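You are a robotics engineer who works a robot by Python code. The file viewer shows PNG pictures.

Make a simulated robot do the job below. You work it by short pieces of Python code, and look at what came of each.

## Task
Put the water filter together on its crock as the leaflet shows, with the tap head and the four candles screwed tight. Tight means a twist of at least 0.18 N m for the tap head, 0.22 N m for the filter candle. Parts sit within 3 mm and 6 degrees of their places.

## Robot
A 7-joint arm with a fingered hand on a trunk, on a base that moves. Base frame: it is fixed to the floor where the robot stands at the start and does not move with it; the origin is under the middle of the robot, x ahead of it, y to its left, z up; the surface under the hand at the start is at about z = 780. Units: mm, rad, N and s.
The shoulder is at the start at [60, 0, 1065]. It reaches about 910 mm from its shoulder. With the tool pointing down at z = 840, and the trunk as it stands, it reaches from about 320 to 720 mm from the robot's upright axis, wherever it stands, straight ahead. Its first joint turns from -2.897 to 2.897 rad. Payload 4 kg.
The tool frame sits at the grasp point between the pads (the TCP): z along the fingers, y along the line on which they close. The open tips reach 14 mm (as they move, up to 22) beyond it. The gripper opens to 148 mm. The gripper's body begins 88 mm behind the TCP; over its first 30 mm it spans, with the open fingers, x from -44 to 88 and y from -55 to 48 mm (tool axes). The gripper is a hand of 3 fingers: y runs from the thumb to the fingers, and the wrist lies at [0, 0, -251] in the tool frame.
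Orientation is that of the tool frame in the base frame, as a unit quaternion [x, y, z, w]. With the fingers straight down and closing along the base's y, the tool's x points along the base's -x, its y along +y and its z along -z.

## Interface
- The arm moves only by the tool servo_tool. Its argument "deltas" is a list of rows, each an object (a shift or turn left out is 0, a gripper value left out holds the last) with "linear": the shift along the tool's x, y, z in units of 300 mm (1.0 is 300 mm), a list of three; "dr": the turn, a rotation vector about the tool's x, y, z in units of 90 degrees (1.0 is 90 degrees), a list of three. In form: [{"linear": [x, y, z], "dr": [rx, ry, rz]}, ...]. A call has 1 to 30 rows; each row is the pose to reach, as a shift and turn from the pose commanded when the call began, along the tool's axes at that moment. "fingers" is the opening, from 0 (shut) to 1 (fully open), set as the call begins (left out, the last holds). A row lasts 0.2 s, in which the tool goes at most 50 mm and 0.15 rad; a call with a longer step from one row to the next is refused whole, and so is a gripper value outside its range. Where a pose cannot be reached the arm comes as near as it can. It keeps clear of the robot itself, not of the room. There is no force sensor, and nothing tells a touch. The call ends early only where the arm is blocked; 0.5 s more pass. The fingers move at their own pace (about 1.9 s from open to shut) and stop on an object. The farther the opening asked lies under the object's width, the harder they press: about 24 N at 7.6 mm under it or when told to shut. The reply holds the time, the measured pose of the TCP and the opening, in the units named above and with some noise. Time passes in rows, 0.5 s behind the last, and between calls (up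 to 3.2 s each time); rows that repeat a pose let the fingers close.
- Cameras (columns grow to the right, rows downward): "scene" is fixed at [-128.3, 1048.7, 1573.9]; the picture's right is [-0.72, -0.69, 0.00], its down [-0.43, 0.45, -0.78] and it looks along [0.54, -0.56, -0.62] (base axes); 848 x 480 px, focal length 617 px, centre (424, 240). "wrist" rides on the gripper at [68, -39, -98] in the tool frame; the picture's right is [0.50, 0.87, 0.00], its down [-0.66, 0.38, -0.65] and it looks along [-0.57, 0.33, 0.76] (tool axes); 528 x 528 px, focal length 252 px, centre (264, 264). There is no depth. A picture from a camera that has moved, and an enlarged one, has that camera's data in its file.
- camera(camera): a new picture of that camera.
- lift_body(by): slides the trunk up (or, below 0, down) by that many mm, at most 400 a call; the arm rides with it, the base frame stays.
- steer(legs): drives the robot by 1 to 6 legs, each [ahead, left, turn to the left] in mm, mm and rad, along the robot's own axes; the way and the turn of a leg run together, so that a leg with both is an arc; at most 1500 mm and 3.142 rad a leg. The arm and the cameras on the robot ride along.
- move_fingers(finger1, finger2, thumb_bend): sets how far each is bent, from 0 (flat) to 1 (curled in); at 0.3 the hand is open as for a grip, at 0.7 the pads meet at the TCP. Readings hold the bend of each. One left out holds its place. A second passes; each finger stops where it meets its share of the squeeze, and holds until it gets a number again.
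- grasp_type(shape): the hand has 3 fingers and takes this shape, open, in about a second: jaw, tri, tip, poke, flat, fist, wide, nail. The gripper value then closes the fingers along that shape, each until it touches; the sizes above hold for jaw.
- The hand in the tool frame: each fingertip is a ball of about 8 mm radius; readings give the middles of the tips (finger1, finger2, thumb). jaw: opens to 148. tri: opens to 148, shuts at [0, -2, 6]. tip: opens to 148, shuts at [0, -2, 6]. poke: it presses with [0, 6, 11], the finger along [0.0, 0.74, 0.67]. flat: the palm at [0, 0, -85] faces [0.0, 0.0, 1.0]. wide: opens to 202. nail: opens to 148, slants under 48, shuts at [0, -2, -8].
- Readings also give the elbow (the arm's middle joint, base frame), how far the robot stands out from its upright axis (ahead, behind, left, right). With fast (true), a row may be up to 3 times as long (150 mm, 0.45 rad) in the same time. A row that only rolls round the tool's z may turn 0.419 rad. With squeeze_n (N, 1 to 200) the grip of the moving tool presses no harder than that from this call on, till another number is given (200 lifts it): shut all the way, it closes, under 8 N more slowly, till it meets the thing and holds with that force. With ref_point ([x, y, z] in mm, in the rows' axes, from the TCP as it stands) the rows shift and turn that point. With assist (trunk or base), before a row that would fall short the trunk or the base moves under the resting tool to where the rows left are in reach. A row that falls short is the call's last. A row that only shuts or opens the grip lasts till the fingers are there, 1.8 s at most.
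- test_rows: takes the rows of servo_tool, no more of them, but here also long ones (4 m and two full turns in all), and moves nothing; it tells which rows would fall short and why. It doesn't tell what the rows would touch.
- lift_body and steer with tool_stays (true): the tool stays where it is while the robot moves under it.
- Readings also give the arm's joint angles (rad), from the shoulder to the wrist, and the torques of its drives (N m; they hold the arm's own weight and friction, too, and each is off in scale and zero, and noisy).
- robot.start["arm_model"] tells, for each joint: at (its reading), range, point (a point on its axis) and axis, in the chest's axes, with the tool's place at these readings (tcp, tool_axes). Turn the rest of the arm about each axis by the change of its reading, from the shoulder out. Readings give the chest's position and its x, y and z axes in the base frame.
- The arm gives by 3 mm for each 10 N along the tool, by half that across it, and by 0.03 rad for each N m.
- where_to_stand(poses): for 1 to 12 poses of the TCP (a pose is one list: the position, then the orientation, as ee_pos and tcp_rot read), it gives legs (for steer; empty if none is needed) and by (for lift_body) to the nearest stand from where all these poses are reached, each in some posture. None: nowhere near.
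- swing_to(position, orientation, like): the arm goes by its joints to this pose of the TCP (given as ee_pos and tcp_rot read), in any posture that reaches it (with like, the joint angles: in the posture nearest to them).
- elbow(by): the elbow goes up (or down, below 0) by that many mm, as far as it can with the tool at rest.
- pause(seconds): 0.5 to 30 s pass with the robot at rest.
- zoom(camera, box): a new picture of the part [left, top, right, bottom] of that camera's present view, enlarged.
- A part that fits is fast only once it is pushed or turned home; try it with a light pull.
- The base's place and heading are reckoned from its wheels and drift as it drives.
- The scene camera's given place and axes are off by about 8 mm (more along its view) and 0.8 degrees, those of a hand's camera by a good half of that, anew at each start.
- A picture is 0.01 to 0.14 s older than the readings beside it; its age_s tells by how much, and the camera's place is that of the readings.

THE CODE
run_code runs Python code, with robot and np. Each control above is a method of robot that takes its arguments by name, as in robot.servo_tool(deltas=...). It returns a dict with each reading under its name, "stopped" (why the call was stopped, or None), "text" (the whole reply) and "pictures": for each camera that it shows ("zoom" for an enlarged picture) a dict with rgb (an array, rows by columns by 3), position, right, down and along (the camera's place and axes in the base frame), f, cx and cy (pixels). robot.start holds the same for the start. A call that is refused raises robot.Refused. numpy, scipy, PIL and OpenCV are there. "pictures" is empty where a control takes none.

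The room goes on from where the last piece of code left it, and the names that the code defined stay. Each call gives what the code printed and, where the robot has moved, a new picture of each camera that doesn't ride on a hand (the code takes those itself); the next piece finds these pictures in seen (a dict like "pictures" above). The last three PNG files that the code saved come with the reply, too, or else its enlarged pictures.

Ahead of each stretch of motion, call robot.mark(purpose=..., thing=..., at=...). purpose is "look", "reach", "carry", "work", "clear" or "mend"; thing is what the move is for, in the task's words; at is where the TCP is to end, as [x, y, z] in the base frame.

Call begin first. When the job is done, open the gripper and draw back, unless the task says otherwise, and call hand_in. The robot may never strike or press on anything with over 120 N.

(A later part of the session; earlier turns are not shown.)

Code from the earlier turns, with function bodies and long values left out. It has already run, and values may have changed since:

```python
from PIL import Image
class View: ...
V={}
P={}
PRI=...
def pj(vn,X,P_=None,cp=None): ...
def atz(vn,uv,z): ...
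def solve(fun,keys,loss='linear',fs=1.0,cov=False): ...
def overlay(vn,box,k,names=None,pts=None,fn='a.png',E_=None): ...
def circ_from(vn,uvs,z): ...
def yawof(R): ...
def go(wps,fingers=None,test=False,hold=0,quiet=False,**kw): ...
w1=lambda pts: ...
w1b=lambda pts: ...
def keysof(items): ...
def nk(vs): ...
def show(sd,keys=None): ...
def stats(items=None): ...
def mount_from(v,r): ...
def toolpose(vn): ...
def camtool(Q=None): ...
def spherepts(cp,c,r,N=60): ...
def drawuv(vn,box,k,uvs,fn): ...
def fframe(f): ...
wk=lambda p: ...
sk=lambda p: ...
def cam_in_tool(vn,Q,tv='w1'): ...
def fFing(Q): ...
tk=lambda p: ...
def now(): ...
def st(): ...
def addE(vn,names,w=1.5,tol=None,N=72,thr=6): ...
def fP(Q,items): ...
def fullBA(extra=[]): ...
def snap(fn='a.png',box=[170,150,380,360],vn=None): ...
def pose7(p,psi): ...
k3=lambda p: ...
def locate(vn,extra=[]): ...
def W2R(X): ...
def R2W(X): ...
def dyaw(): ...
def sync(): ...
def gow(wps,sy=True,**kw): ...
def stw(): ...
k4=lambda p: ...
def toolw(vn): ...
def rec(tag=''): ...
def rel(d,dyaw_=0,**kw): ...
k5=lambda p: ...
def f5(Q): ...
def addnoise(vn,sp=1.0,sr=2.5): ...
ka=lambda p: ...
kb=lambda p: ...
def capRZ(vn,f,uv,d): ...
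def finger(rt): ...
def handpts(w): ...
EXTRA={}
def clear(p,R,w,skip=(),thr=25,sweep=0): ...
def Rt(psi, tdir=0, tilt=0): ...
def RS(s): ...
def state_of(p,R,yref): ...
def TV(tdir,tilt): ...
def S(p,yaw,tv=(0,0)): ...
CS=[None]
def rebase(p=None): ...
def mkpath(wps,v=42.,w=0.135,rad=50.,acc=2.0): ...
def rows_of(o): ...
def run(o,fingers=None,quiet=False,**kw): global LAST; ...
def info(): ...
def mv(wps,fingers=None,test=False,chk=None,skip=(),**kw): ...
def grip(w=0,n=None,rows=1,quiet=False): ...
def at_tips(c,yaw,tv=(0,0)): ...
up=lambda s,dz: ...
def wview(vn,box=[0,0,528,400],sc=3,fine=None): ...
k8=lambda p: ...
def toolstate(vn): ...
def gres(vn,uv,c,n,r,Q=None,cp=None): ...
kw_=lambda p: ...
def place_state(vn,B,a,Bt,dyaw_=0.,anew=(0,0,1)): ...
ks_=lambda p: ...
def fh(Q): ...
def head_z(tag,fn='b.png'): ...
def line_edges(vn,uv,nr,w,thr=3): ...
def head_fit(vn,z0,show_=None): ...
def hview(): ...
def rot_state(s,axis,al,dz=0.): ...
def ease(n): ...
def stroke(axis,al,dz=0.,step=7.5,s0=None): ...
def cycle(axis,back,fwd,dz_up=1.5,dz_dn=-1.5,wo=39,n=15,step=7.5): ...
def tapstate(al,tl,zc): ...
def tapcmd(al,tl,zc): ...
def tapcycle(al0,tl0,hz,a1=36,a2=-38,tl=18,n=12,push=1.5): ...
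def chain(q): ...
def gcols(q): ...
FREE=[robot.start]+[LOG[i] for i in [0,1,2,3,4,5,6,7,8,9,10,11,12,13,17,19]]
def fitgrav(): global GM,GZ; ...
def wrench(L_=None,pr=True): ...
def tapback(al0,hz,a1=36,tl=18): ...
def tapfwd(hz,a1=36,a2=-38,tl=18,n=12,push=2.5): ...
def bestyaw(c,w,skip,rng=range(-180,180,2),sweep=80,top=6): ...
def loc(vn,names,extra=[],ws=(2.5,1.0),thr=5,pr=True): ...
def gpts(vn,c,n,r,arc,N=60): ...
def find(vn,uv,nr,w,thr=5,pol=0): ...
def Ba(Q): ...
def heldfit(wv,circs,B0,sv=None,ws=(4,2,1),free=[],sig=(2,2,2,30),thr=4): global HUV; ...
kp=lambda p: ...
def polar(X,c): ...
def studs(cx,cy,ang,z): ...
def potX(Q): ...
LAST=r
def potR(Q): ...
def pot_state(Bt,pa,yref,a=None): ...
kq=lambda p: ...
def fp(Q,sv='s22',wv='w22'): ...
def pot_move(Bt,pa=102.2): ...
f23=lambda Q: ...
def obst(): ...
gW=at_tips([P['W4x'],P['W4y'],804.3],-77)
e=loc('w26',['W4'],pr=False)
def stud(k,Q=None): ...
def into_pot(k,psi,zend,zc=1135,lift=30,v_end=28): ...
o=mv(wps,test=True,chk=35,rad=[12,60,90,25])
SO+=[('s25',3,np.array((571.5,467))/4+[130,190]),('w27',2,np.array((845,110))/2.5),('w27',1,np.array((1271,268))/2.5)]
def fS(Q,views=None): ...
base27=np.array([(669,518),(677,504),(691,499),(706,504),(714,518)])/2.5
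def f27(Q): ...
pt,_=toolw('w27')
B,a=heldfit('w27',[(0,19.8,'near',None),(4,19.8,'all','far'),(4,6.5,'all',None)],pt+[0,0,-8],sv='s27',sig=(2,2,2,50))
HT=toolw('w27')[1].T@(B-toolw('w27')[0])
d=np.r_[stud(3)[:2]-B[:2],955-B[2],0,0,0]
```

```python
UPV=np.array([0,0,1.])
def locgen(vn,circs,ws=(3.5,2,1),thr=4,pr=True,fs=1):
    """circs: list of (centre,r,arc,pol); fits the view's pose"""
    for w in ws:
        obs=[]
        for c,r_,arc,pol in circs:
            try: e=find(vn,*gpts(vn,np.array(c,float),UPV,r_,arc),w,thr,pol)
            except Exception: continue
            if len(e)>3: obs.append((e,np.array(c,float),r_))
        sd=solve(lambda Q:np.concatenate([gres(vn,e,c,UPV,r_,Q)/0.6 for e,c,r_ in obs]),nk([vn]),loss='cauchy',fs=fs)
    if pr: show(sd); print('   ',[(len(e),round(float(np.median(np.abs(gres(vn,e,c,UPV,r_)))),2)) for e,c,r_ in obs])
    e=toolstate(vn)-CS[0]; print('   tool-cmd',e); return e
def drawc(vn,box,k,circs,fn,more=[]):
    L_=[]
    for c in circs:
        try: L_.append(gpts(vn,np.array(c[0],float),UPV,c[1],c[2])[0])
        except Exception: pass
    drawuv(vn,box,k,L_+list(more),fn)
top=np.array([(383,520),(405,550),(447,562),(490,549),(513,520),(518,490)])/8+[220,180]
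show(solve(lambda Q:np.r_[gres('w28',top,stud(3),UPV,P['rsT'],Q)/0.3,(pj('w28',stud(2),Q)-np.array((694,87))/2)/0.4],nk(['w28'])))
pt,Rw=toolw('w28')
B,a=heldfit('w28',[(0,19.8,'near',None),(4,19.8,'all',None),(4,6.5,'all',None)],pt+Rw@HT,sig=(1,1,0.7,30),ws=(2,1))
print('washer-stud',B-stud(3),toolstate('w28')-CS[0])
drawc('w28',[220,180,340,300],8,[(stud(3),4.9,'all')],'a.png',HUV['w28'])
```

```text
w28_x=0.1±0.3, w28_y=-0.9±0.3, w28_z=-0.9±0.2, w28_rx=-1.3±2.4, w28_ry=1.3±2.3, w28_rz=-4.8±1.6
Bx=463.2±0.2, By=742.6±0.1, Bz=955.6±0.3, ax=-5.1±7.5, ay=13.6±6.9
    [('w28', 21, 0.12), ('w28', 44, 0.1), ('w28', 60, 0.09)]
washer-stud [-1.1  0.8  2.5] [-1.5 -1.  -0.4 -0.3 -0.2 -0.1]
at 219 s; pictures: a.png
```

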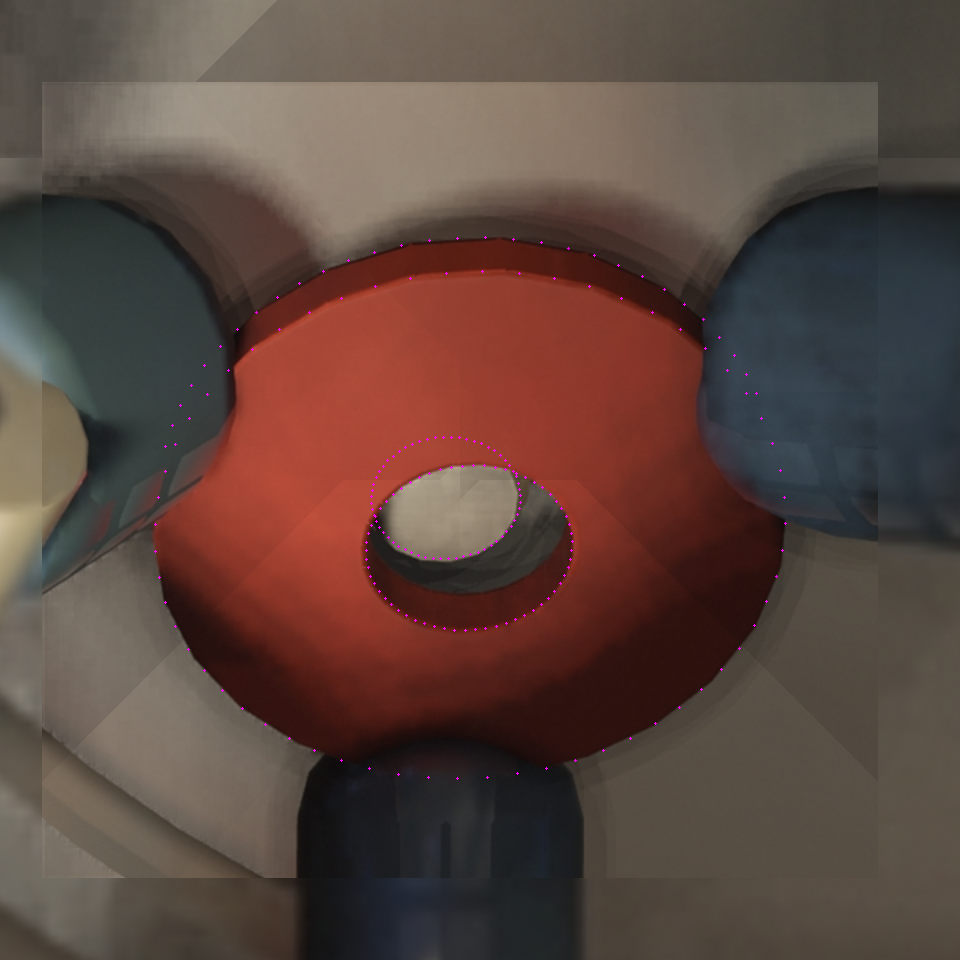

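```python
d=np.array([1.1,-0.8,0,0,0,0])
r=mv([CS[0]+d+[0,0,-1.5,0,0,0],CS[0]+d+[0,0,-9.5,0,0,0]],v=3.5,rad=1.5); wrench()
snap('a.png',[200,160,360,320]);
```

```text
t 220.0 cmd [466.4 741.6 953.6  -2.8   0.    0. ] cam-cmd [-2.  -0.1  0.  -0.  -0.2 -0.3] ee-cmd [-1.  -2.  -0.9] w 33.8
    q [-0.7, 0.74, 0.02, 1.46, -0.02, 0.94, -0.79] tq [0.25, -18.42, 0.48, -5.8, -0.04, 0.06, -0.02]
   load by hand: F [0.6 0.6 0.4] M [-0.12, 0.22, 0.02] res [-0.15, -0.02, -0.04, -0.32, 0.05, 0.03, -0.02]
at 220 s; pictures: scene, a.png
```

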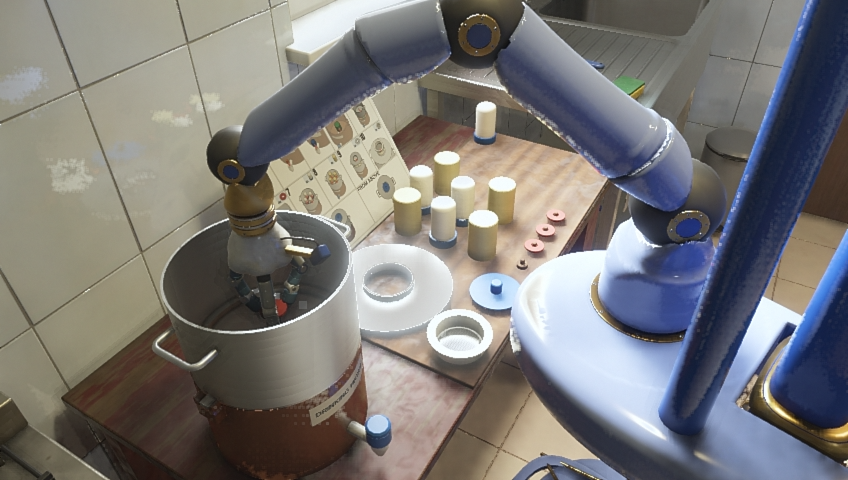

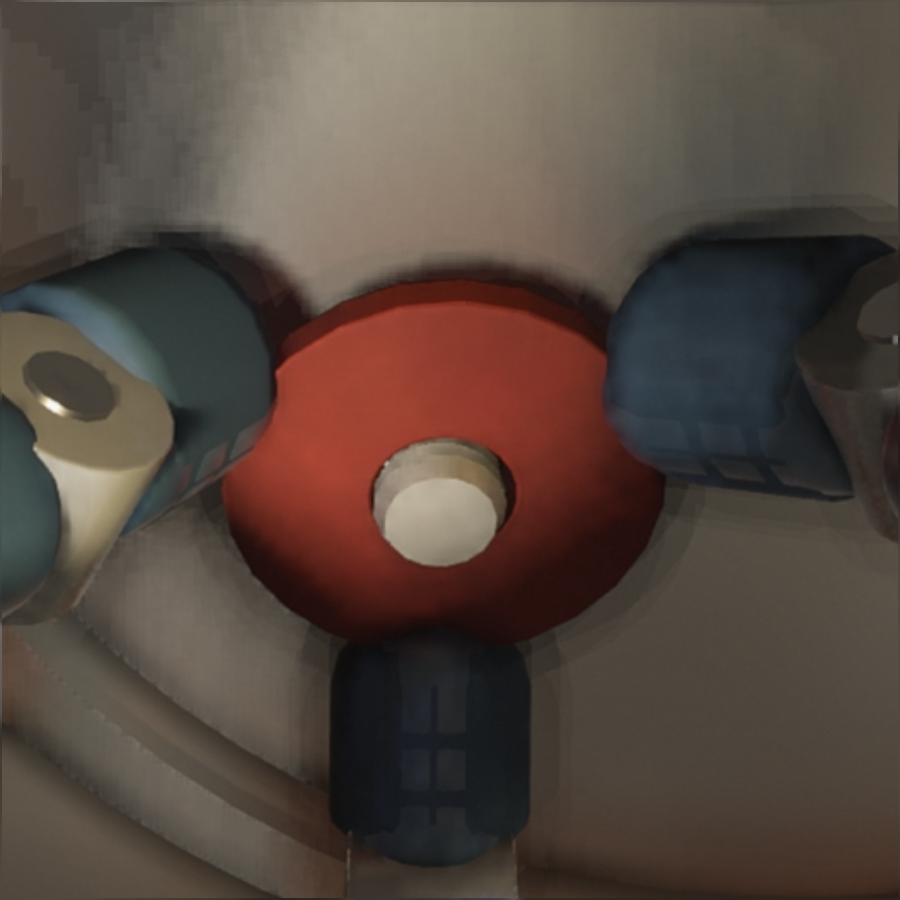

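```python
def out_of_pot(tg,zc=1130,vin=26):
    s0_=CS[0]; midp=(s0_[:3]+tg[:3])/2; midp[2]=zc-15; midp[1]=min(midp[1],500)
    return [(up(s0_,25),18),S([s0_[0],s0_[1],zc],s0_[3]),S(midp,(s0_[3]+tg[3])/2),up(tg,max(130,960-tg[2])),(up(tg,22),vin),(tg,12)]
def fetch_washer(i,psi,err):
    global gW,e
    gW=at_tips([P[f'W{i}x'],P[f'W{i}y'],804.0],psi)
    robot.mark(purpose='reach',thing='washer',at=gW[:3].round().tolist())
    o=mv(out_of_pot(up(gW-err,4)),test=True,chk=48,rad=[12,30,90,60,10],skip=['W'+str(i)])
    r=run(np.r_[[CS[0]],o],fingers=48); FREE.append(LAST)
    vn=f'ww{i}'; wview(vn,[190,150,370,330],3); e=loc(vn,[f'W{i}'],pr=False); d=toolstate(vn)-gW; print('off',d)
    overlay(vn,[190,150,370,330],4,fn='a.png',names=[f'W{i}']); return d
d=fetch_washer(3,-77,np.array([1.1,1.1,3.5,0.3,-0.2,0.1]))
```

```text
rows 27 clear {'floor': (1.0, 'f12', [466.0, 742.0, 954.0]), 'pot': (1.6, 'th0', [466.0, 742.0, 954.0]), 'hd12': (9.6, 'th0', [466.0, 742.0, 954.0]), 'W2': (3.4, 'f22', [361.0, 204.0, 810.0]), 'board': (2.8, 'th2', [361.0, 204.0, 810.0])}
every row is in reach
fingertips at the last pose, as now bent (base frame): [[370.0, 235.0, 806.0], [379.0, 195.0, 806.0], [339.0, 206.0, 807.0]]
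t 226.8 cmd [361.4 204.  810.3 -77.3   0.2  -0.1] cam-cmd [ 0.5  0.5  1.8  0.3 -0.  -0.2] ee-cmd [ 0.5 -1.   1.4] w 47.3
    q [0.39, 0.74, -0.18, 2.2, 0.56, 0.24, -1.3] tq [0.69, -14.92, -0.25, -2.28, -0.06, 0.01, -0.01]
   tool-cmd [ 0.7  1.4  2.5  0.4  0.  -0.3]
off [-0.4  0.3  3.   0.1  0.2 -0.4]
at 227 s; pictures: scene, a.png
```

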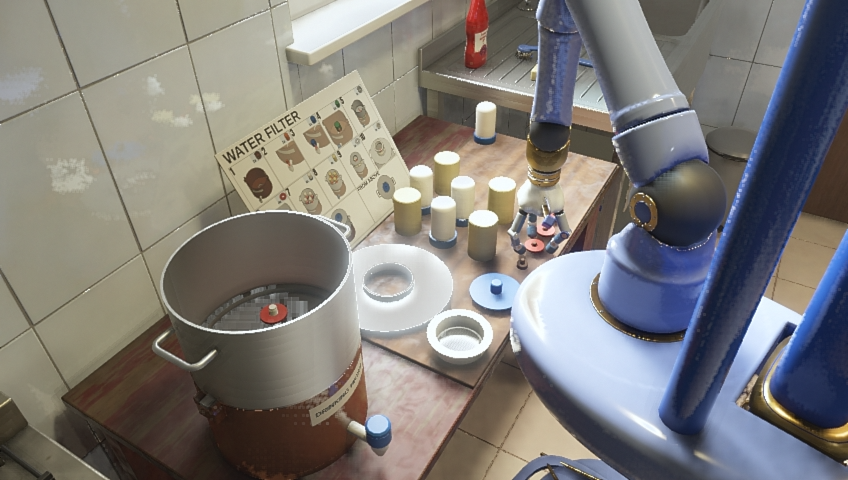

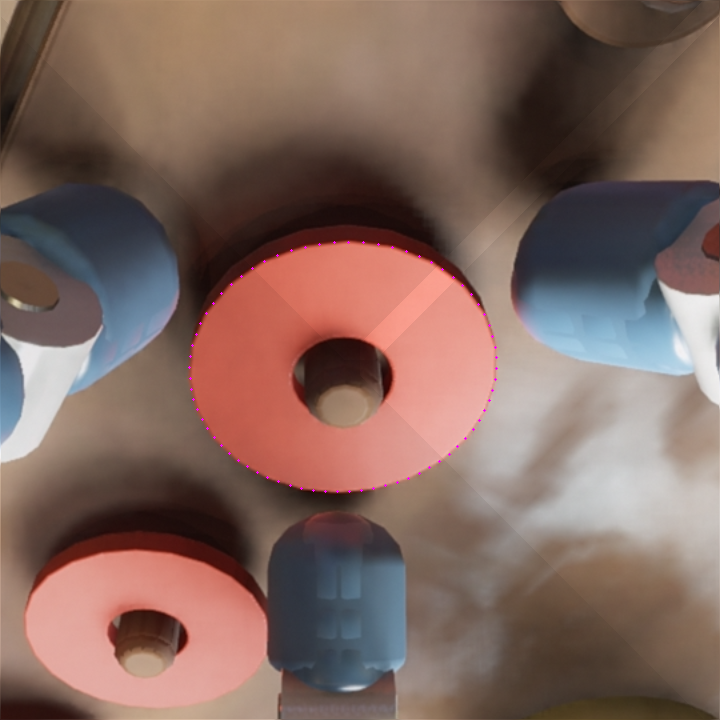

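```python
PLACED=[3]
def take_washer(i,d,k,psi):
    global B
    mv([CS[0]-np.r_[d[:3],0,0,0]],v=3,quiet=True); r=grip(0,8); assert 30<r['width']<38
    EXTRA.pop(f'W{i}')
    robot.mark(purpose='carry',thing='washer',at=np.r_[stud(k)[:2],953].round().tolist())
    wps=into_pot(k,psi,965.5,v_end=26); wps=wps[:-1]+[(up(wps[-1][0],18)+[1,0.8,0,0,0,0],26),(wps[-1][0]+[1,0.8,0,0,0,0],10)]
    o=mv(wps,test=True,chk=35,rad=[12,60,90,25,8]); run(o)
    vn=f'wp{k}'; wview(vn,[0,0,528,400],2.5,fine=[225,190,330,290])
    overlay(vn,[0,0,528,400],2.0,fn='b.png',names=[],pts=[stud(j) for j in range(4)]); overlay(vn,[220,180,340,300],7,fn='a.png',names=[],pts=[stud(k)])
    return vn
vn=take_washer(3,d,0,-32.8)
```

```text
t 228.9 cmd [361.8 203.7 807.3 -77.3   0.2  -0.1] cam-cmd [-0.4  1.4  3.   0.3 -0.1 -0.2] ee-cmd [ 1.2 -1.   3.7] w 35.9
    q [0.4, 0.74, -0.18, 2.2, 0.56, 0.24, -1.3] tq [0.13, -14.49, -0.47, -2.36, -0.1, 0.1, -0.02]
    tips [ 21.3  11.9   4.2 -21.   12.1   5.3   0.2 -24.9   4.4]
rows 30 clear {'board': (-0.1, 'th2', [362.0, 204.0, 807.0]), 'W2': (4.6, 'f22', [362.0, 204.0, 807.0]), 'pot': (6.7, 'f20', [448.0, 822.0, 980.0]), 'floor': (12.9, 'f12', [448.0, 822.0, 966.0])}
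every row is in reach
fingertips at the last pose, as now bent (base frame): [[433.0, 851.0, 960.0], [469.0, 829.0, 959.0], [431.0, 809.0, 960.0]]
t 235.3 cmd [448.3 822.4 965.5 -32.8   0.    0. ] cam-cmd [-1.8 -0.4  1.4 -0.2 -0.2 -0.1] ee-cmd [-0.2 -1.2  1.4] w 0.1
    q [-0.85, 0.86, -0.02, 1.2, 0.02, 1.09, -0.16] tq [-0.32, -16.93, 0.59, -4.15, 0.12, 0.27, 0.04]
at 235 s; pictures: scene, b.png, a.png
```

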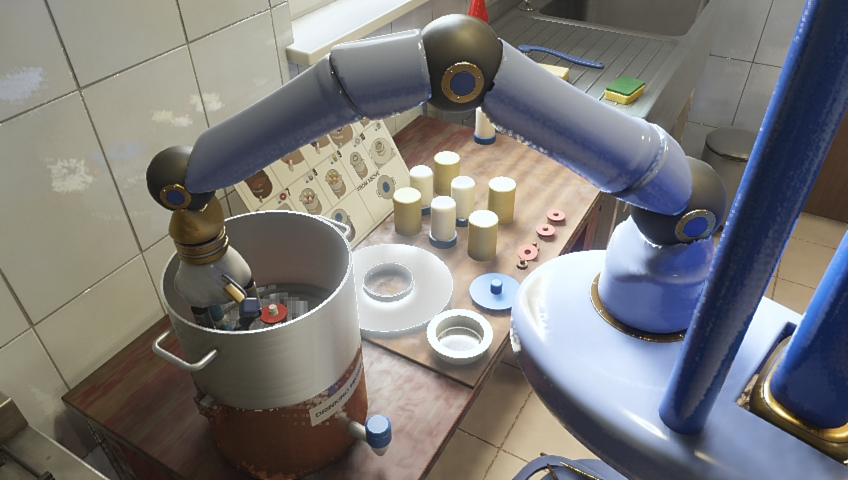

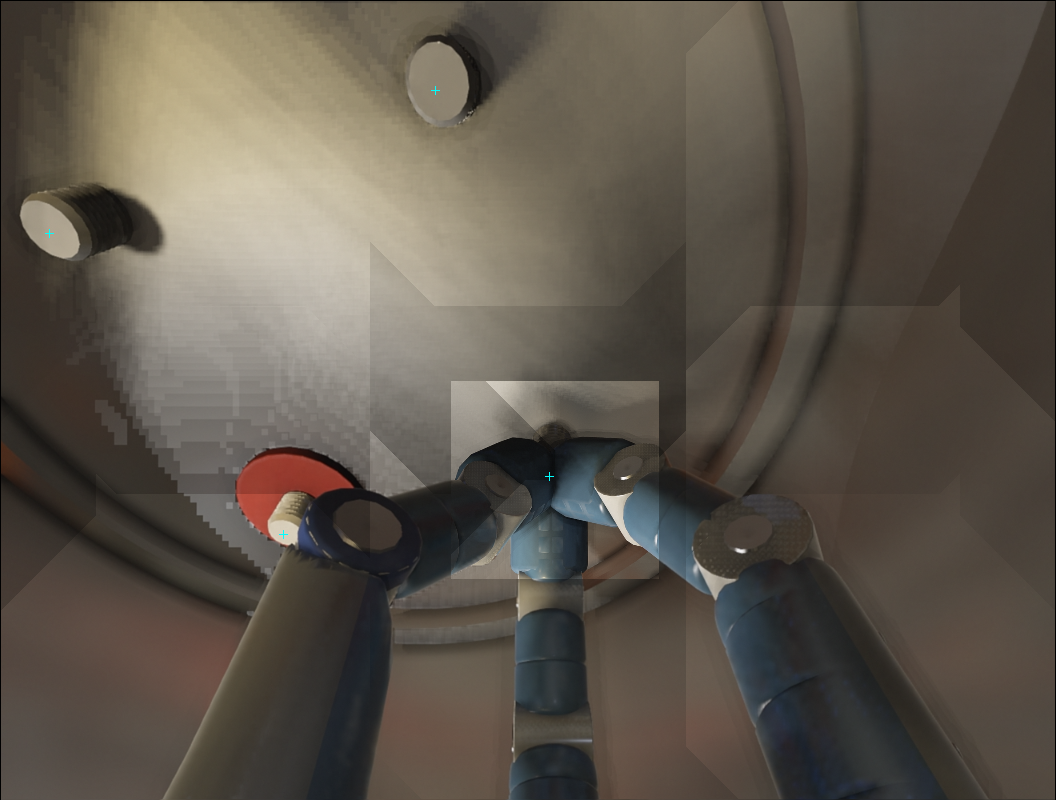

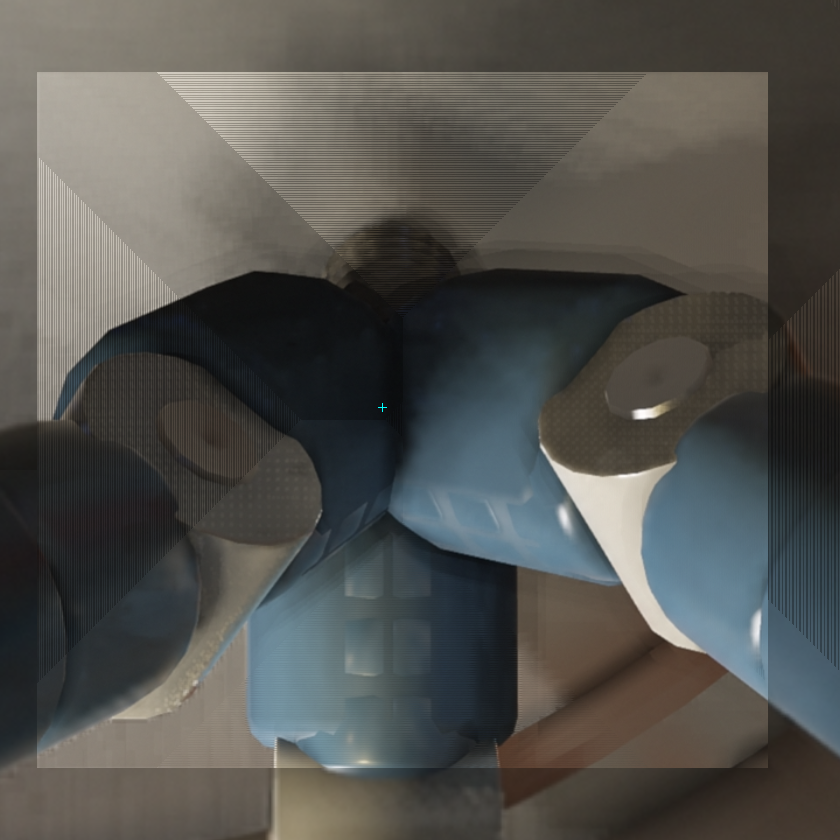

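```python
wrench()
V['s29']=View('scene',6,[500,205,575,275]); overlay('s29',[505,205,575,275],14,fn='a.png',names=['W1','W2'])
```

```text
load by hand: F [-1.1  0.4 -4.8] M [-0.14, 0.03, -0.04] res [-0.72, 3.1, 0.31, 1.69, 0.21, 0.24, 0.04]
at 235 s; pictures: a.png
```

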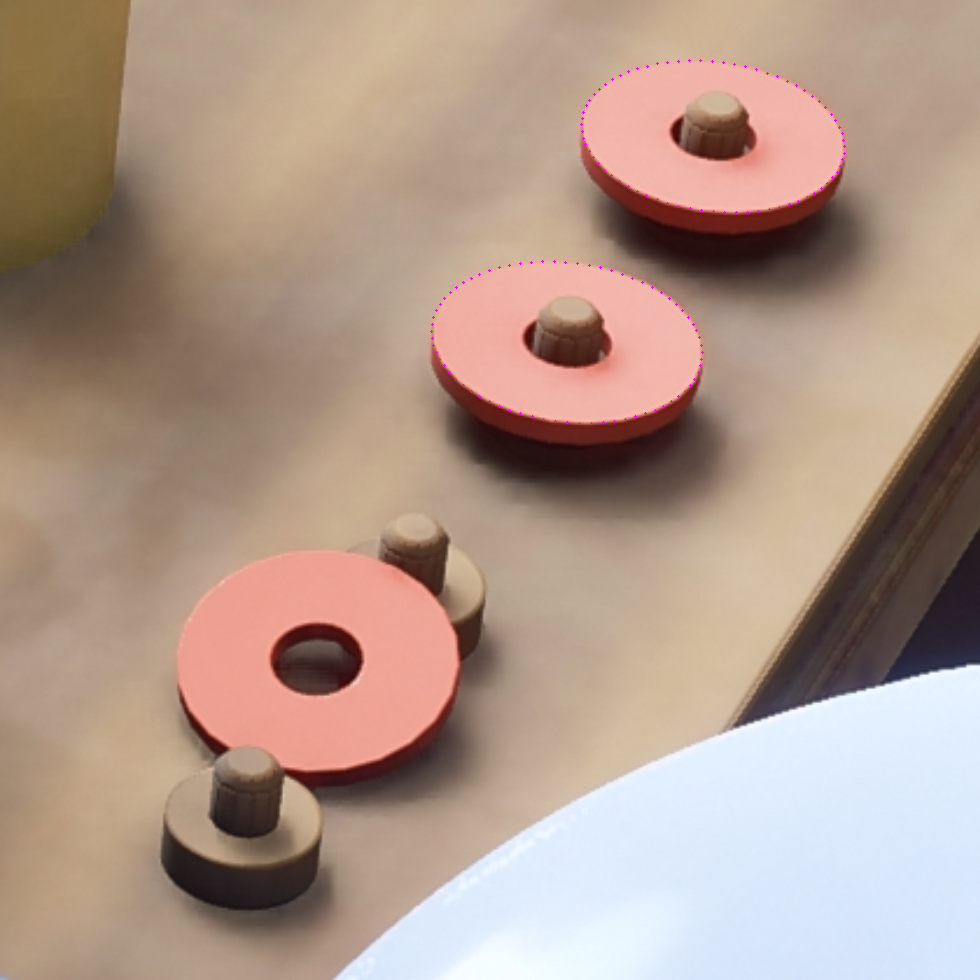

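```python
kq=lambda p:np.array(p)/14+[505,205]
top=kq([(177,665),(200,603),(260,560),(320,550),(390,565),(445,610),(460,665),(430,728),(370,762),(300,771),(235,745),(190,702)]); hole=kq([(271,660),(290,631),(320,623),(350,633),(363,660),(345,686),(315,695),(285,685)])
P.update(Bx=362.,By=229.,Bz=798.,ax=0.,ay=240.)
for k in ['Bx','By','Bz','ax','ay']: PRI.pop(k,None)
def fw(Q):
    B,a=Ba(Q); return np.r_[gres('s29',top,B+4*a,a,19.8,Q)/0.1,gres('s29',hole,B+4*a,a,6.6,Q)/0.1,(B[2]-19.8*np.hypot(a[0],a[1])-793.3)/0.2]
show(solve(fw,['Bx','By','Bz','ax','ay'])); Bw,aw=Ba(P)
print(polar(np.array([[P['W3x'],P['W3y']],[P['W4x'],P['W4y']]]),Bw[:2]))
print('peg base',circ_from('s29',kq([(163,825),(190,852),(242,866),(300,852),(322,822)]),801.4))
for i in '34': EXTRA['pb'+i]=(P[f'W{i}x'],P[f'W{i}y'],0,11.2,801.4); EXTRA['pp'+i]=(P[f'W{i}x'],P[f'W{i}y'],0,4.8,812)
bestyaw([Bw[0]+aw[0]*2,Bw[1]+aw[1]*2,801.5],48,[],rng=range(-130,-10,2),sweep=30,top=3)
robot.mark(purpose='mend',thing='washer',at=[round(Bw[0]),round(Bw[1]),806])
tg=S([Bw[0],Bw[1],915],-74)
s0_=CS[0]
o=mv([(up(s0_,25),18),S([s0_[0],s0_[1],1130],s0_[3]),S([400,500,1110],-53),up(tg,80),(tg,25)],test=True,chk=20,rad=[12,30,90,40])
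r=run(o); r=robot.grasp_type(shape='nail'); LAST=r; print(r['text'])
```

```text
Bx=361.7±0.2, By=227.8±0.3, Bz=798.1±0.2, ax=-56.8±10.7, ay=242.8±9.2
[[ 22.7 -87.9]
 [ 37.7 109. ]]
peg base [350.  263.3  11.3   0.1]
(1.8, -76, [(1.8, 'pb3', 'f22'), (2.0, 'pb4', 'f12'), (7.8, 'pp4', 'f12')])
(-6.0, -20, [(-6.0, 'pb4', 'f12'), (-5.8, 'pb3', 'th2'), (-1.4, 'pp4', 'f12')])
(-8.2, -130, [(-8.2, 'pb3', 'f22'), (-2.5, 'pp3', 'f22'), (-0.4, 'pb4', 'th2')])
rows 24 clear {'pot': (6.8, 'palm', [448.0, 822.0, 966.0]), 'floor': (12.9, 'f12', [448.0, 822.0, 966.0])}
every row is in reach
fingertips at the last pose, as now bent (base frame): [[364.0, 241.0, 910.0], [367.0, 230.0, 910.0], [355.0, 233.0, 911.0]]
t 240.4 cmd [361.7 227.8 915.  -74.    0.    0. ] cam-cmd [-0.8  1.2  2.2  0.1 -0.1  0.3] ee-cmd [-0.3 -0.   1. ] w 0.1
    q [0.08, 0.44, -0.47, 2.27, 0.41, 0.5, -1.14] tq [0.79, -12.06, -0.6, -3.37, -0.02, 0.04, 0.03]
time_s: 241.3
ee_pos: [361.8, 236.2, 916.4]
tcp_rot: [0.6, 0.8, -0.002, -0.001]
width: 139.1
shape: nail
bend: [0.33, 0.33, 0.32]
fingertips: [[65.9, 38.0, 9.3], [-66.2, 38.0, 8.8], [-0.9, -79.3, 7.4]]
joint angles: [0.075, 0.443, -0.468, 2.276, 0.407, 0.503, -1.14]
joint torques: [0.35, -11.39, -0.76, -3.56, -0.09, 0.07, -0.04]
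elbow: [233.6, 367.9, 1437.7]
trunk travel left (down, up): [-580.0, 10.0]
robot x, y, heading: [1.0, 391.9, 0.004]
stands out: [429.0, 285.0, 339.0, 296.0]
chest position: [-1.4, 394.4, 1145.0]
chest axes: [[1.0, 0.0079, -0.0001], [-0.0079, 1.0, 0.0], [0.0, 0.0, 1.0]]
at 241 s; pictures: scene
```

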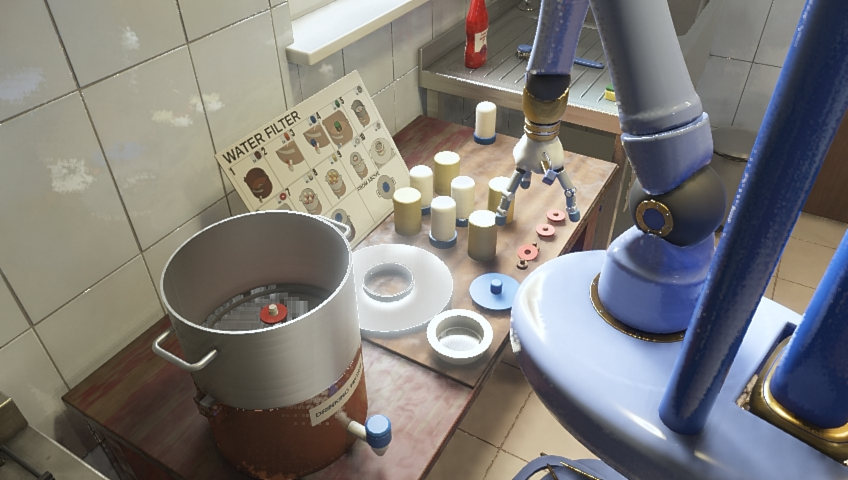

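```python
tg=S([Bw[0]-0.6,Bw[1]-0.8,828],-76.3)
r=mv([tg],fingers=48,v=13); print(r['fingertips'],r['bend'])
wview('w30',[130,100,420,380],3); V['s30']=View('scene',6,[490,200,570,275])
overlay('w30',[130,100,420,380],3.5,fn='a.png',names=['W1','W2']); overlay('s30',[490,200,570,275],12,fn='b.png',names=[])
```

```text
t 243.7 cmd [361.1 227.  828.  -76.3   0.    0. ] cam-cmd [-0.1  0.3  2.9  0.2 -0.  -0.2] ee-cmd [ 1.  -2.1  2.3] w 49.0
    q [0.29, 0.68, -0.23, 2.26, 0.58, 0.26, -1.27] tq [0.66, -14.37, -0.28, -2.51, -0.06, 0.0, -0.02]
[[26.7, 16.0, -8.5], [-28.2, 16.3, -9.1], [-0.6, -33.5, -6.3]] [0.61, 0.61, 0.49]
at 244 s; pictures: scene, a.png, b.png
```

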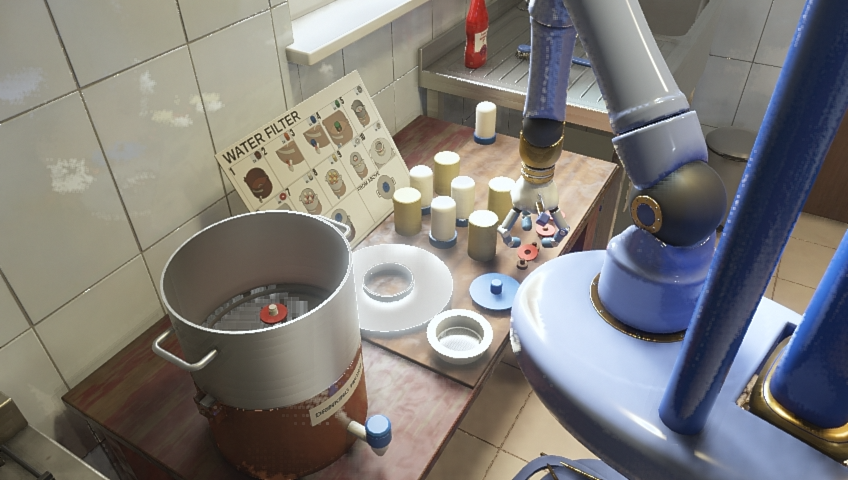

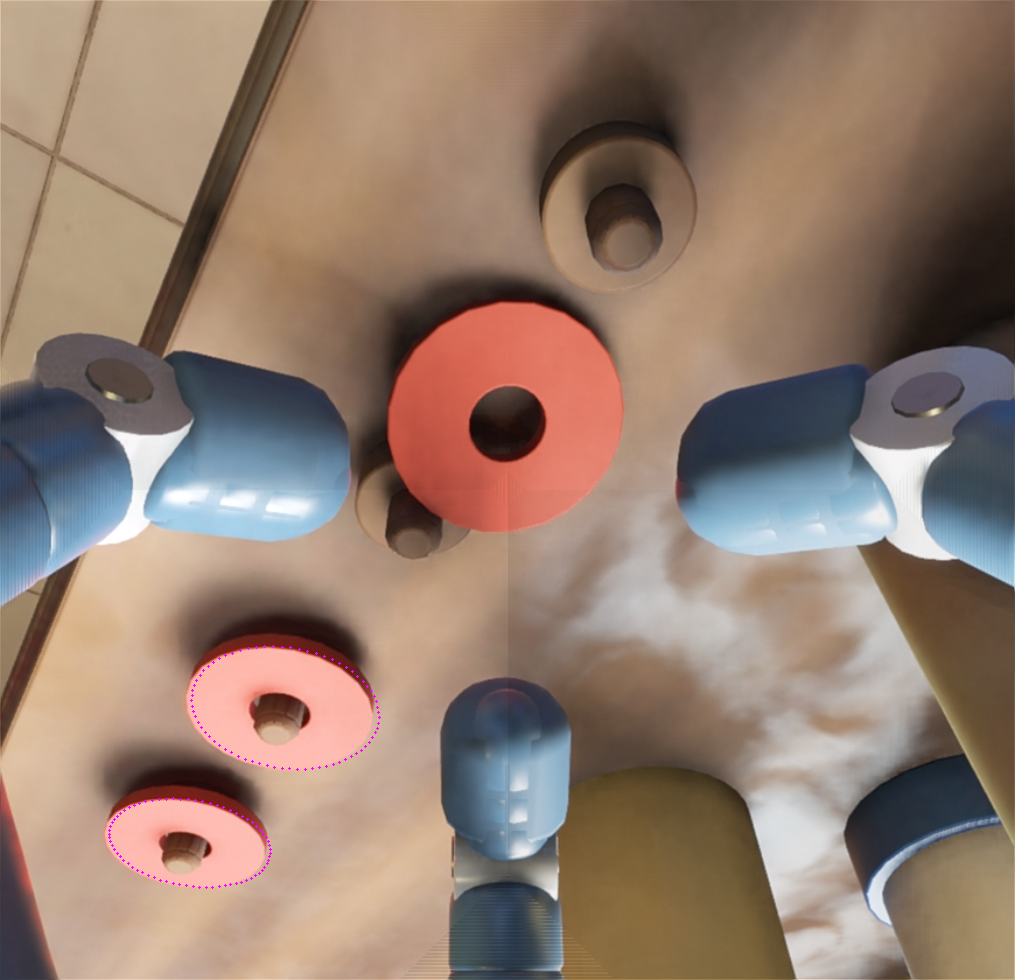

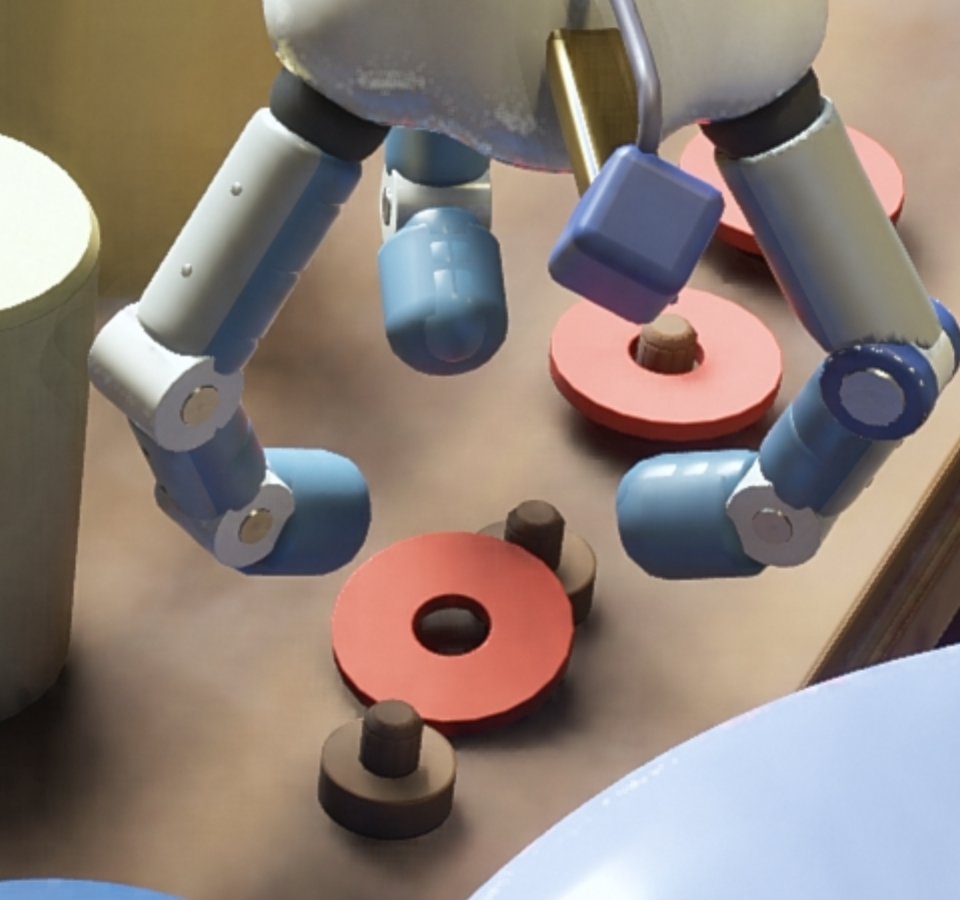

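```python
e=loc('w30',['W1','W2'],pr=False)
pt,_=toolw('w30')
B,a=heldfit('w30',[(4,19.8,'all','all'),(4,6.6,'all','all')],Bw,sv='s30',sig=(2,2,1,500),ws=(8,5,3,2,1)) if False else (Bw,aw)
print('washer top centre seen',atz('w30',np.array((507,423))/3.5+[130,100],Bw[2]+3.9),'model',Bw+4*aw)
c=Bw+2*aw
tg=S([c[0],c[1],793.5],-76.2)-e*[1,1,1,0,0,0]
r=mv([(up(tg,8),12),(tg,3)],rad=5); wrench(); print(r['fingertips'])
wview('w31',[130,130,420,400],3); V['s31']=View('scene',6,[490,200,570,275])
overlay('w31',[130,130,420,400],3.2,fn='a.png',names=['W1','W2']); overlay('s31',[490,205,570,280],11,fn='b.png',names=[])
```

```text
tool-cmd [ 0.4  1.8  3.5  0.2  0.  -0.2]
washer top centre seen [361.2 229.4 802. ] model [361.5 228.7 802. ]
t 245.4 cmd [361.2 226.4 790.  -76.2   0.    0. ] cam-cmd [ 0.6  0.5  2.6  0.  -0.1 -0.1] ee-cmd [ 0.7 -0.8  1.9] w 49.3
    q [0.38, 0.79, -0.13, 2.22, 0.6, 0.16, -1.31] tq [0.69, -14.88, -0.32, -2.03, -0.11, 0.08, -0.01]
   load by hand: F [ 0.2 -0.8 -1.2] M [0.25, 0.07, 0.02] res [0.29, 0.44, -0.12, -0.06, -0.02, 0.05, -0.01]
[[28.5, 16.0, -8.1], [-28.1, 15.7, -7.5], [-0.2, -31.9, -7.4]]
at 245 s; pictures: scene, a.png, b.png
```

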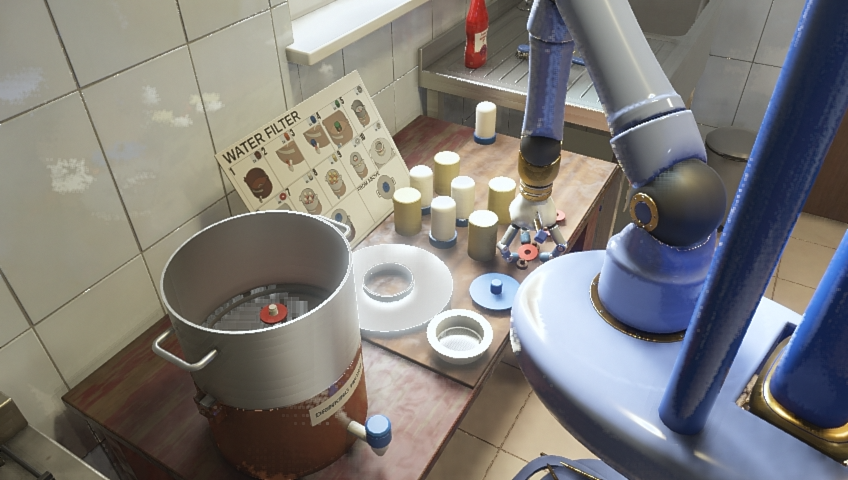

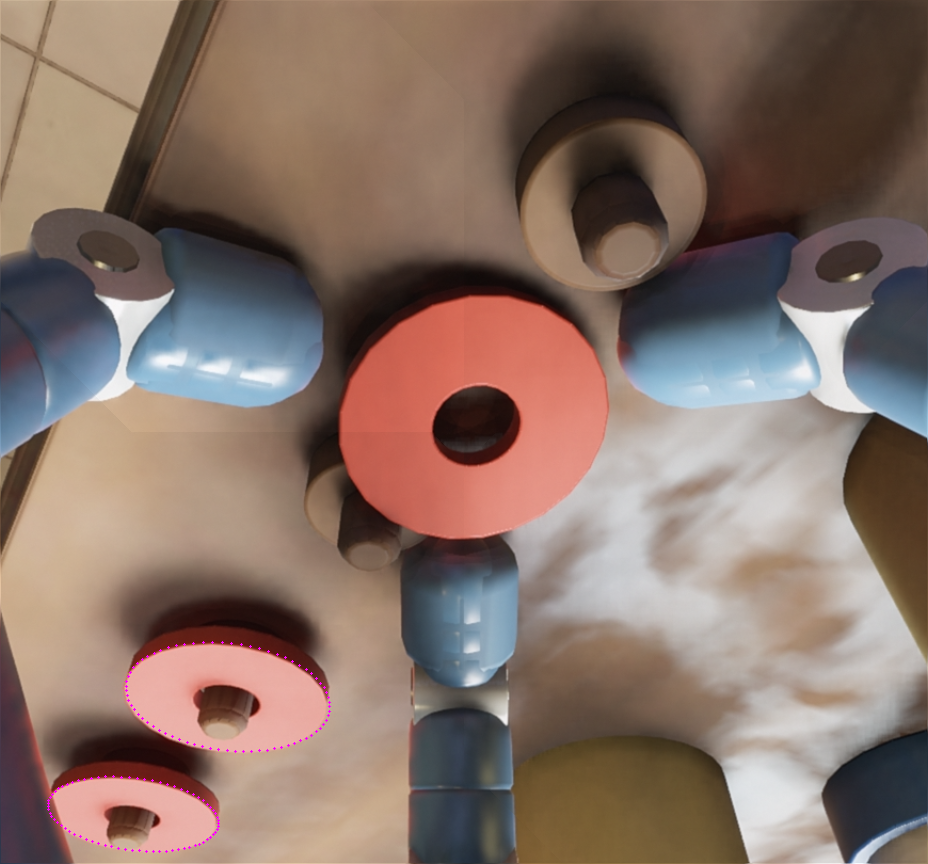

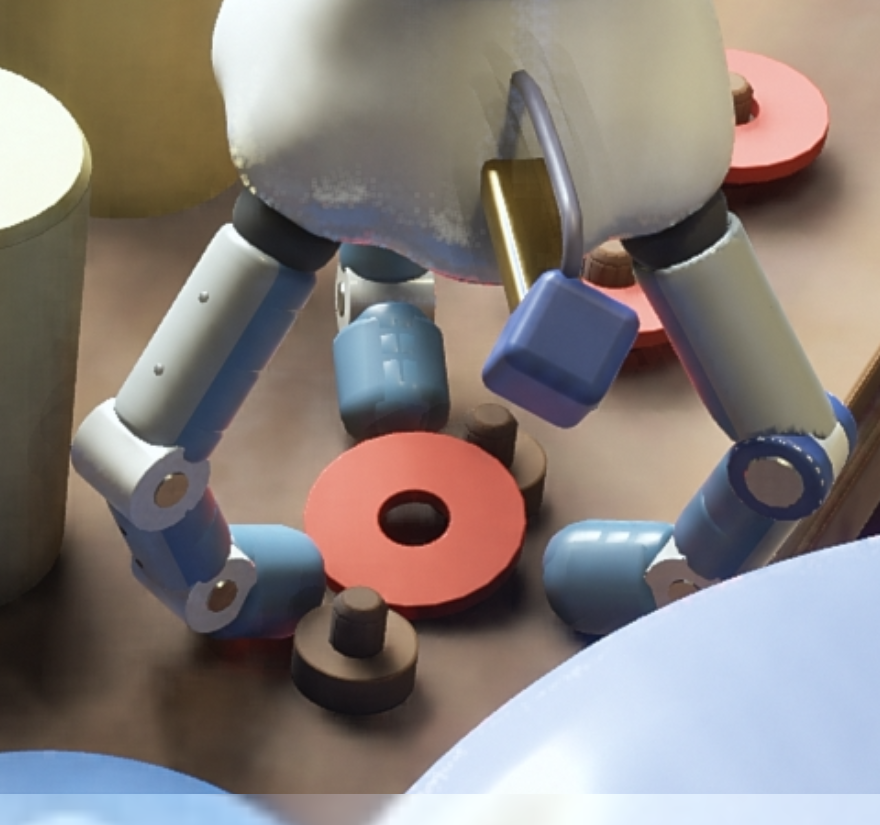

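```python
import inspect
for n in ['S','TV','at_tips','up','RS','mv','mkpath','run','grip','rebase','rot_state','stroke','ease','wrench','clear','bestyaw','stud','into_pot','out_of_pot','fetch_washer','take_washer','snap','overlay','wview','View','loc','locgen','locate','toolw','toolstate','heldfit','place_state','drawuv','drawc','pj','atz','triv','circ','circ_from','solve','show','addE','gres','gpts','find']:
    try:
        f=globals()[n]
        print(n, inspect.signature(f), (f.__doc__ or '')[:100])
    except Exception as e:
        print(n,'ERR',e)
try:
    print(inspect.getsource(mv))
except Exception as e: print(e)
print(CS, LAST.keys())
print(LAST['text'])
snap('a.png',None,'n0')
```

```text
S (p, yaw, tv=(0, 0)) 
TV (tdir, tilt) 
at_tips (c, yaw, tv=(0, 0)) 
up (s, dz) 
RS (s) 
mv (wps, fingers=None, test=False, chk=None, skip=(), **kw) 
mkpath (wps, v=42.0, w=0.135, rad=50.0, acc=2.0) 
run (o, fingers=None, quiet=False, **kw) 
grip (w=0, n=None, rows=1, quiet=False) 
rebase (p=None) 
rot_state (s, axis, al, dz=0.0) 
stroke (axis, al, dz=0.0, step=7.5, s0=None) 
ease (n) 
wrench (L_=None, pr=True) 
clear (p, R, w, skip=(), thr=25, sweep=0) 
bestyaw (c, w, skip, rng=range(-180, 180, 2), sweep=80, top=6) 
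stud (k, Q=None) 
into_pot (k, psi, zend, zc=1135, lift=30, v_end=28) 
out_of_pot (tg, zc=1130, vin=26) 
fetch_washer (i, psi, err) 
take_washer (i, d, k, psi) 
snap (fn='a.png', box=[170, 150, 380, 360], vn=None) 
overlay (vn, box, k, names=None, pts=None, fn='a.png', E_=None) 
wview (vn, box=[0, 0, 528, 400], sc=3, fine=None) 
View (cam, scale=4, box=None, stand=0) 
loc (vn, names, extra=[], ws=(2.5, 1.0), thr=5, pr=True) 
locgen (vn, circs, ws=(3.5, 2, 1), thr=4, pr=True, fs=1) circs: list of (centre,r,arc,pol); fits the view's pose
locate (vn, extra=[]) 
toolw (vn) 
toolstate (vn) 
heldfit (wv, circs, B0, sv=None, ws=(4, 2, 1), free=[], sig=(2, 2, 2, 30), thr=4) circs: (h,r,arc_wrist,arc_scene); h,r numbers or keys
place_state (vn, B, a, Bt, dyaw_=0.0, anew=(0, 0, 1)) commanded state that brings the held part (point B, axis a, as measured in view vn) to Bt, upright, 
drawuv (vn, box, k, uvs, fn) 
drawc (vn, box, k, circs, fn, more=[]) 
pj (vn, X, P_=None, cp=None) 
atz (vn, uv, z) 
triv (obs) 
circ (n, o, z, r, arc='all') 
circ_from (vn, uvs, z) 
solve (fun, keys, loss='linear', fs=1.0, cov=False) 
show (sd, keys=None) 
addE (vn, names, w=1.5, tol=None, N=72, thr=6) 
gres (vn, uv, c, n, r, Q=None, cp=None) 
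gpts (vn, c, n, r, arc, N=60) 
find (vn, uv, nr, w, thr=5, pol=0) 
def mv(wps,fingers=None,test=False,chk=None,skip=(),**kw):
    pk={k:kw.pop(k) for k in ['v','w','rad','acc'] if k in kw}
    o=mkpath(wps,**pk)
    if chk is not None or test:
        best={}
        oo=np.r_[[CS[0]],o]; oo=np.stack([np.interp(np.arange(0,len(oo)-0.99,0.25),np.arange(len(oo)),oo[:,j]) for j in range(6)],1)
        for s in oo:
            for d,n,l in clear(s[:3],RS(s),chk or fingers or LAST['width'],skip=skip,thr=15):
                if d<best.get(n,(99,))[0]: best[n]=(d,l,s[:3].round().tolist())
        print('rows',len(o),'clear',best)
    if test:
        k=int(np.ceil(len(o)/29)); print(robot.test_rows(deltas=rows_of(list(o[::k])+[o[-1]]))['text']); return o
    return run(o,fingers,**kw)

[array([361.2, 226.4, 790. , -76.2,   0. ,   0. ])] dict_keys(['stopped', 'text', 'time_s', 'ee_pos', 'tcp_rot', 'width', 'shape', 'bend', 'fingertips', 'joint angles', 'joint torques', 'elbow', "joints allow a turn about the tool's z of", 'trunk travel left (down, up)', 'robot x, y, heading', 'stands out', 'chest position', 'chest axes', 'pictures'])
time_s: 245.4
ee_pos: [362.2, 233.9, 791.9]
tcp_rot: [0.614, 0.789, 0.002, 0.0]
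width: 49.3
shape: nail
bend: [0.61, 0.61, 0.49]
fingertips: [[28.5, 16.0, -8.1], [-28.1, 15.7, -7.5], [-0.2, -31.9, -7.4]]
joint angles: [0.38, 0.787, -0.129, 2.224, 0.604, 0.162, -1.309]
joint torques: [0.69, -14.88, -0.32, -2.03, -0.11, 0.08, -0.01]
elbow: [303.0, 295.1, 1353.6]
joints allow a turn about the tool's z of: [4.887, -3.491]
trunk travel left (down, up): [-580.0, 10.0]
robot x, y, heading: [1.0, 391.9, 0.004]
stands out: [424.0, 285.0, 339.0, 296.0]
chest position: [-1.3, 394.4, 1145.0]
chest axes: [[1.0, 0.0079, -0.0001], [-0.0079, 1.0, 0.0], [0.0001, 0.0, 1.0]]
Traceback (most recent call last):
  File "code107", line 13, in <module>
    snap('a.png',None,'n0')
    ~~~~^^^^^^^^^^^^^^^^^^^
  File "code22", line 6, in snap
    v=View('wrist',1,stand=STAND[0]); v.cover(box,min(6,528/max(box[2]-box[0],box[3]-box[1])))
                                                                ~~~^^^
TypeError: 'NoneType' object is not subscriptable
at 245 s; pictures: none, as the robot has not moved
```

```python
snap('a.png',[150,130,400,380],'n0')
```

```text
at 245 s; pictures: a.png
```

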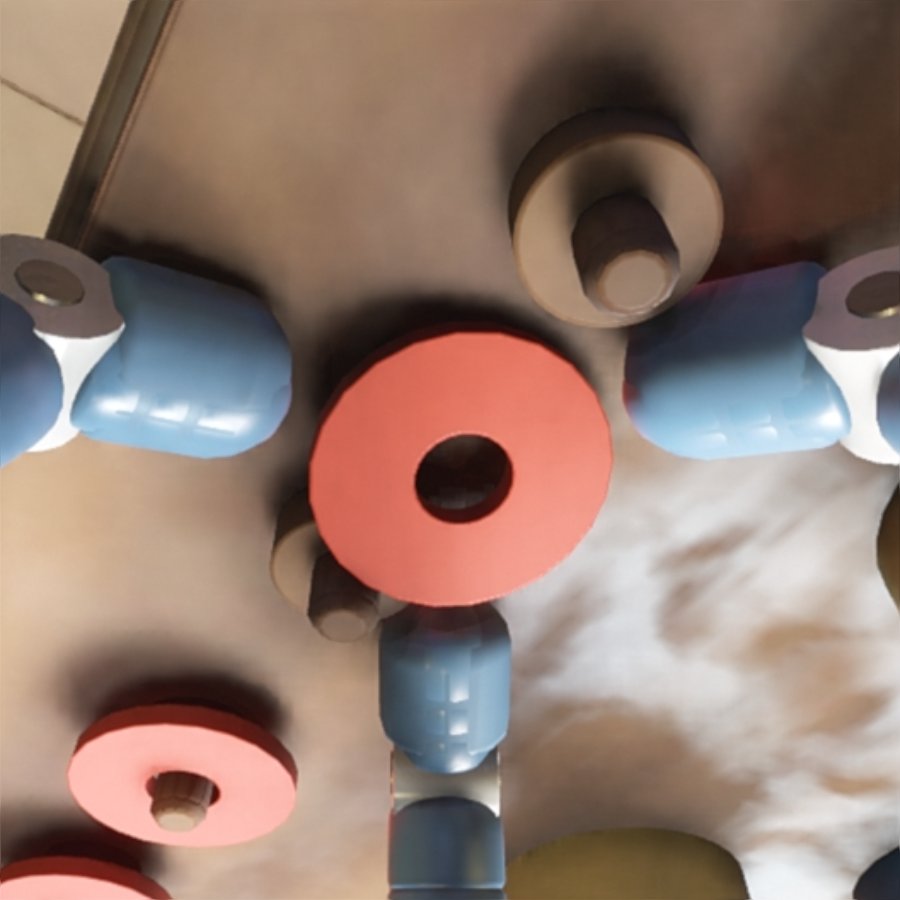

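```python
robot.mark(purpose='mend',thing='washer',at=[361,228,791])
mv([up(CS[0],-1.5)],v=2); wrench()
r=grip(0,5); wrench(); print(r['bend'])
snap('a.png',[150,130,400,380],'n1')
```

```text
t 246.0 cmd [361.2 226.4 788.5 -76.2   0.    0. ] cam-cmd [-0.5  0.6  2.3  0.2 -0.1 -0.1] ee-cmd [ 1.  -1.4  1.7] w 48.6
    q [0.38, 0.79, -0.13, 2.22, 0.6, 0.16, -1.31] tq [0.63, -14.52, -0.16, -1.91, -0.06, 0.12, -0.01]
   load by hand: F [ 0.1 -0.6 -2.5] M [0.29, -0.03, 0.01] res [0.23, 0.84, 0.03, 0.05, 0.03, 0.09, -0.01]
t 247.5 cmd [361.2 226.4 788.5 -76.2   0.    0. ] cam-cmd [-0.4  1.   2.2  0.2 -0.  -0.1] ee-cmd [ 1.1 -1.   1.6] w 33.7
    q [0.38, 0.79, -0.13, 2.22, 0.6, 0.16, -1.31] tq [0.75, -14.3, -0.96, -2.13, -0.13, -0.05, 0.04]
    tips [ 21.   11.7  -8.  -19.7  13.6  -9.   -0.9 -24.9  -8.3]
   load by hand: F [ 0.5 -1.8 -2.7] M [0.21, 0.39, -0.03] res [0.35, 1.05, -0.77, -0.17, -0.04, -0.08, 0.04]
[0.66, 0.66, 0.54]
at 247 s; pictures: scene, a.png
```

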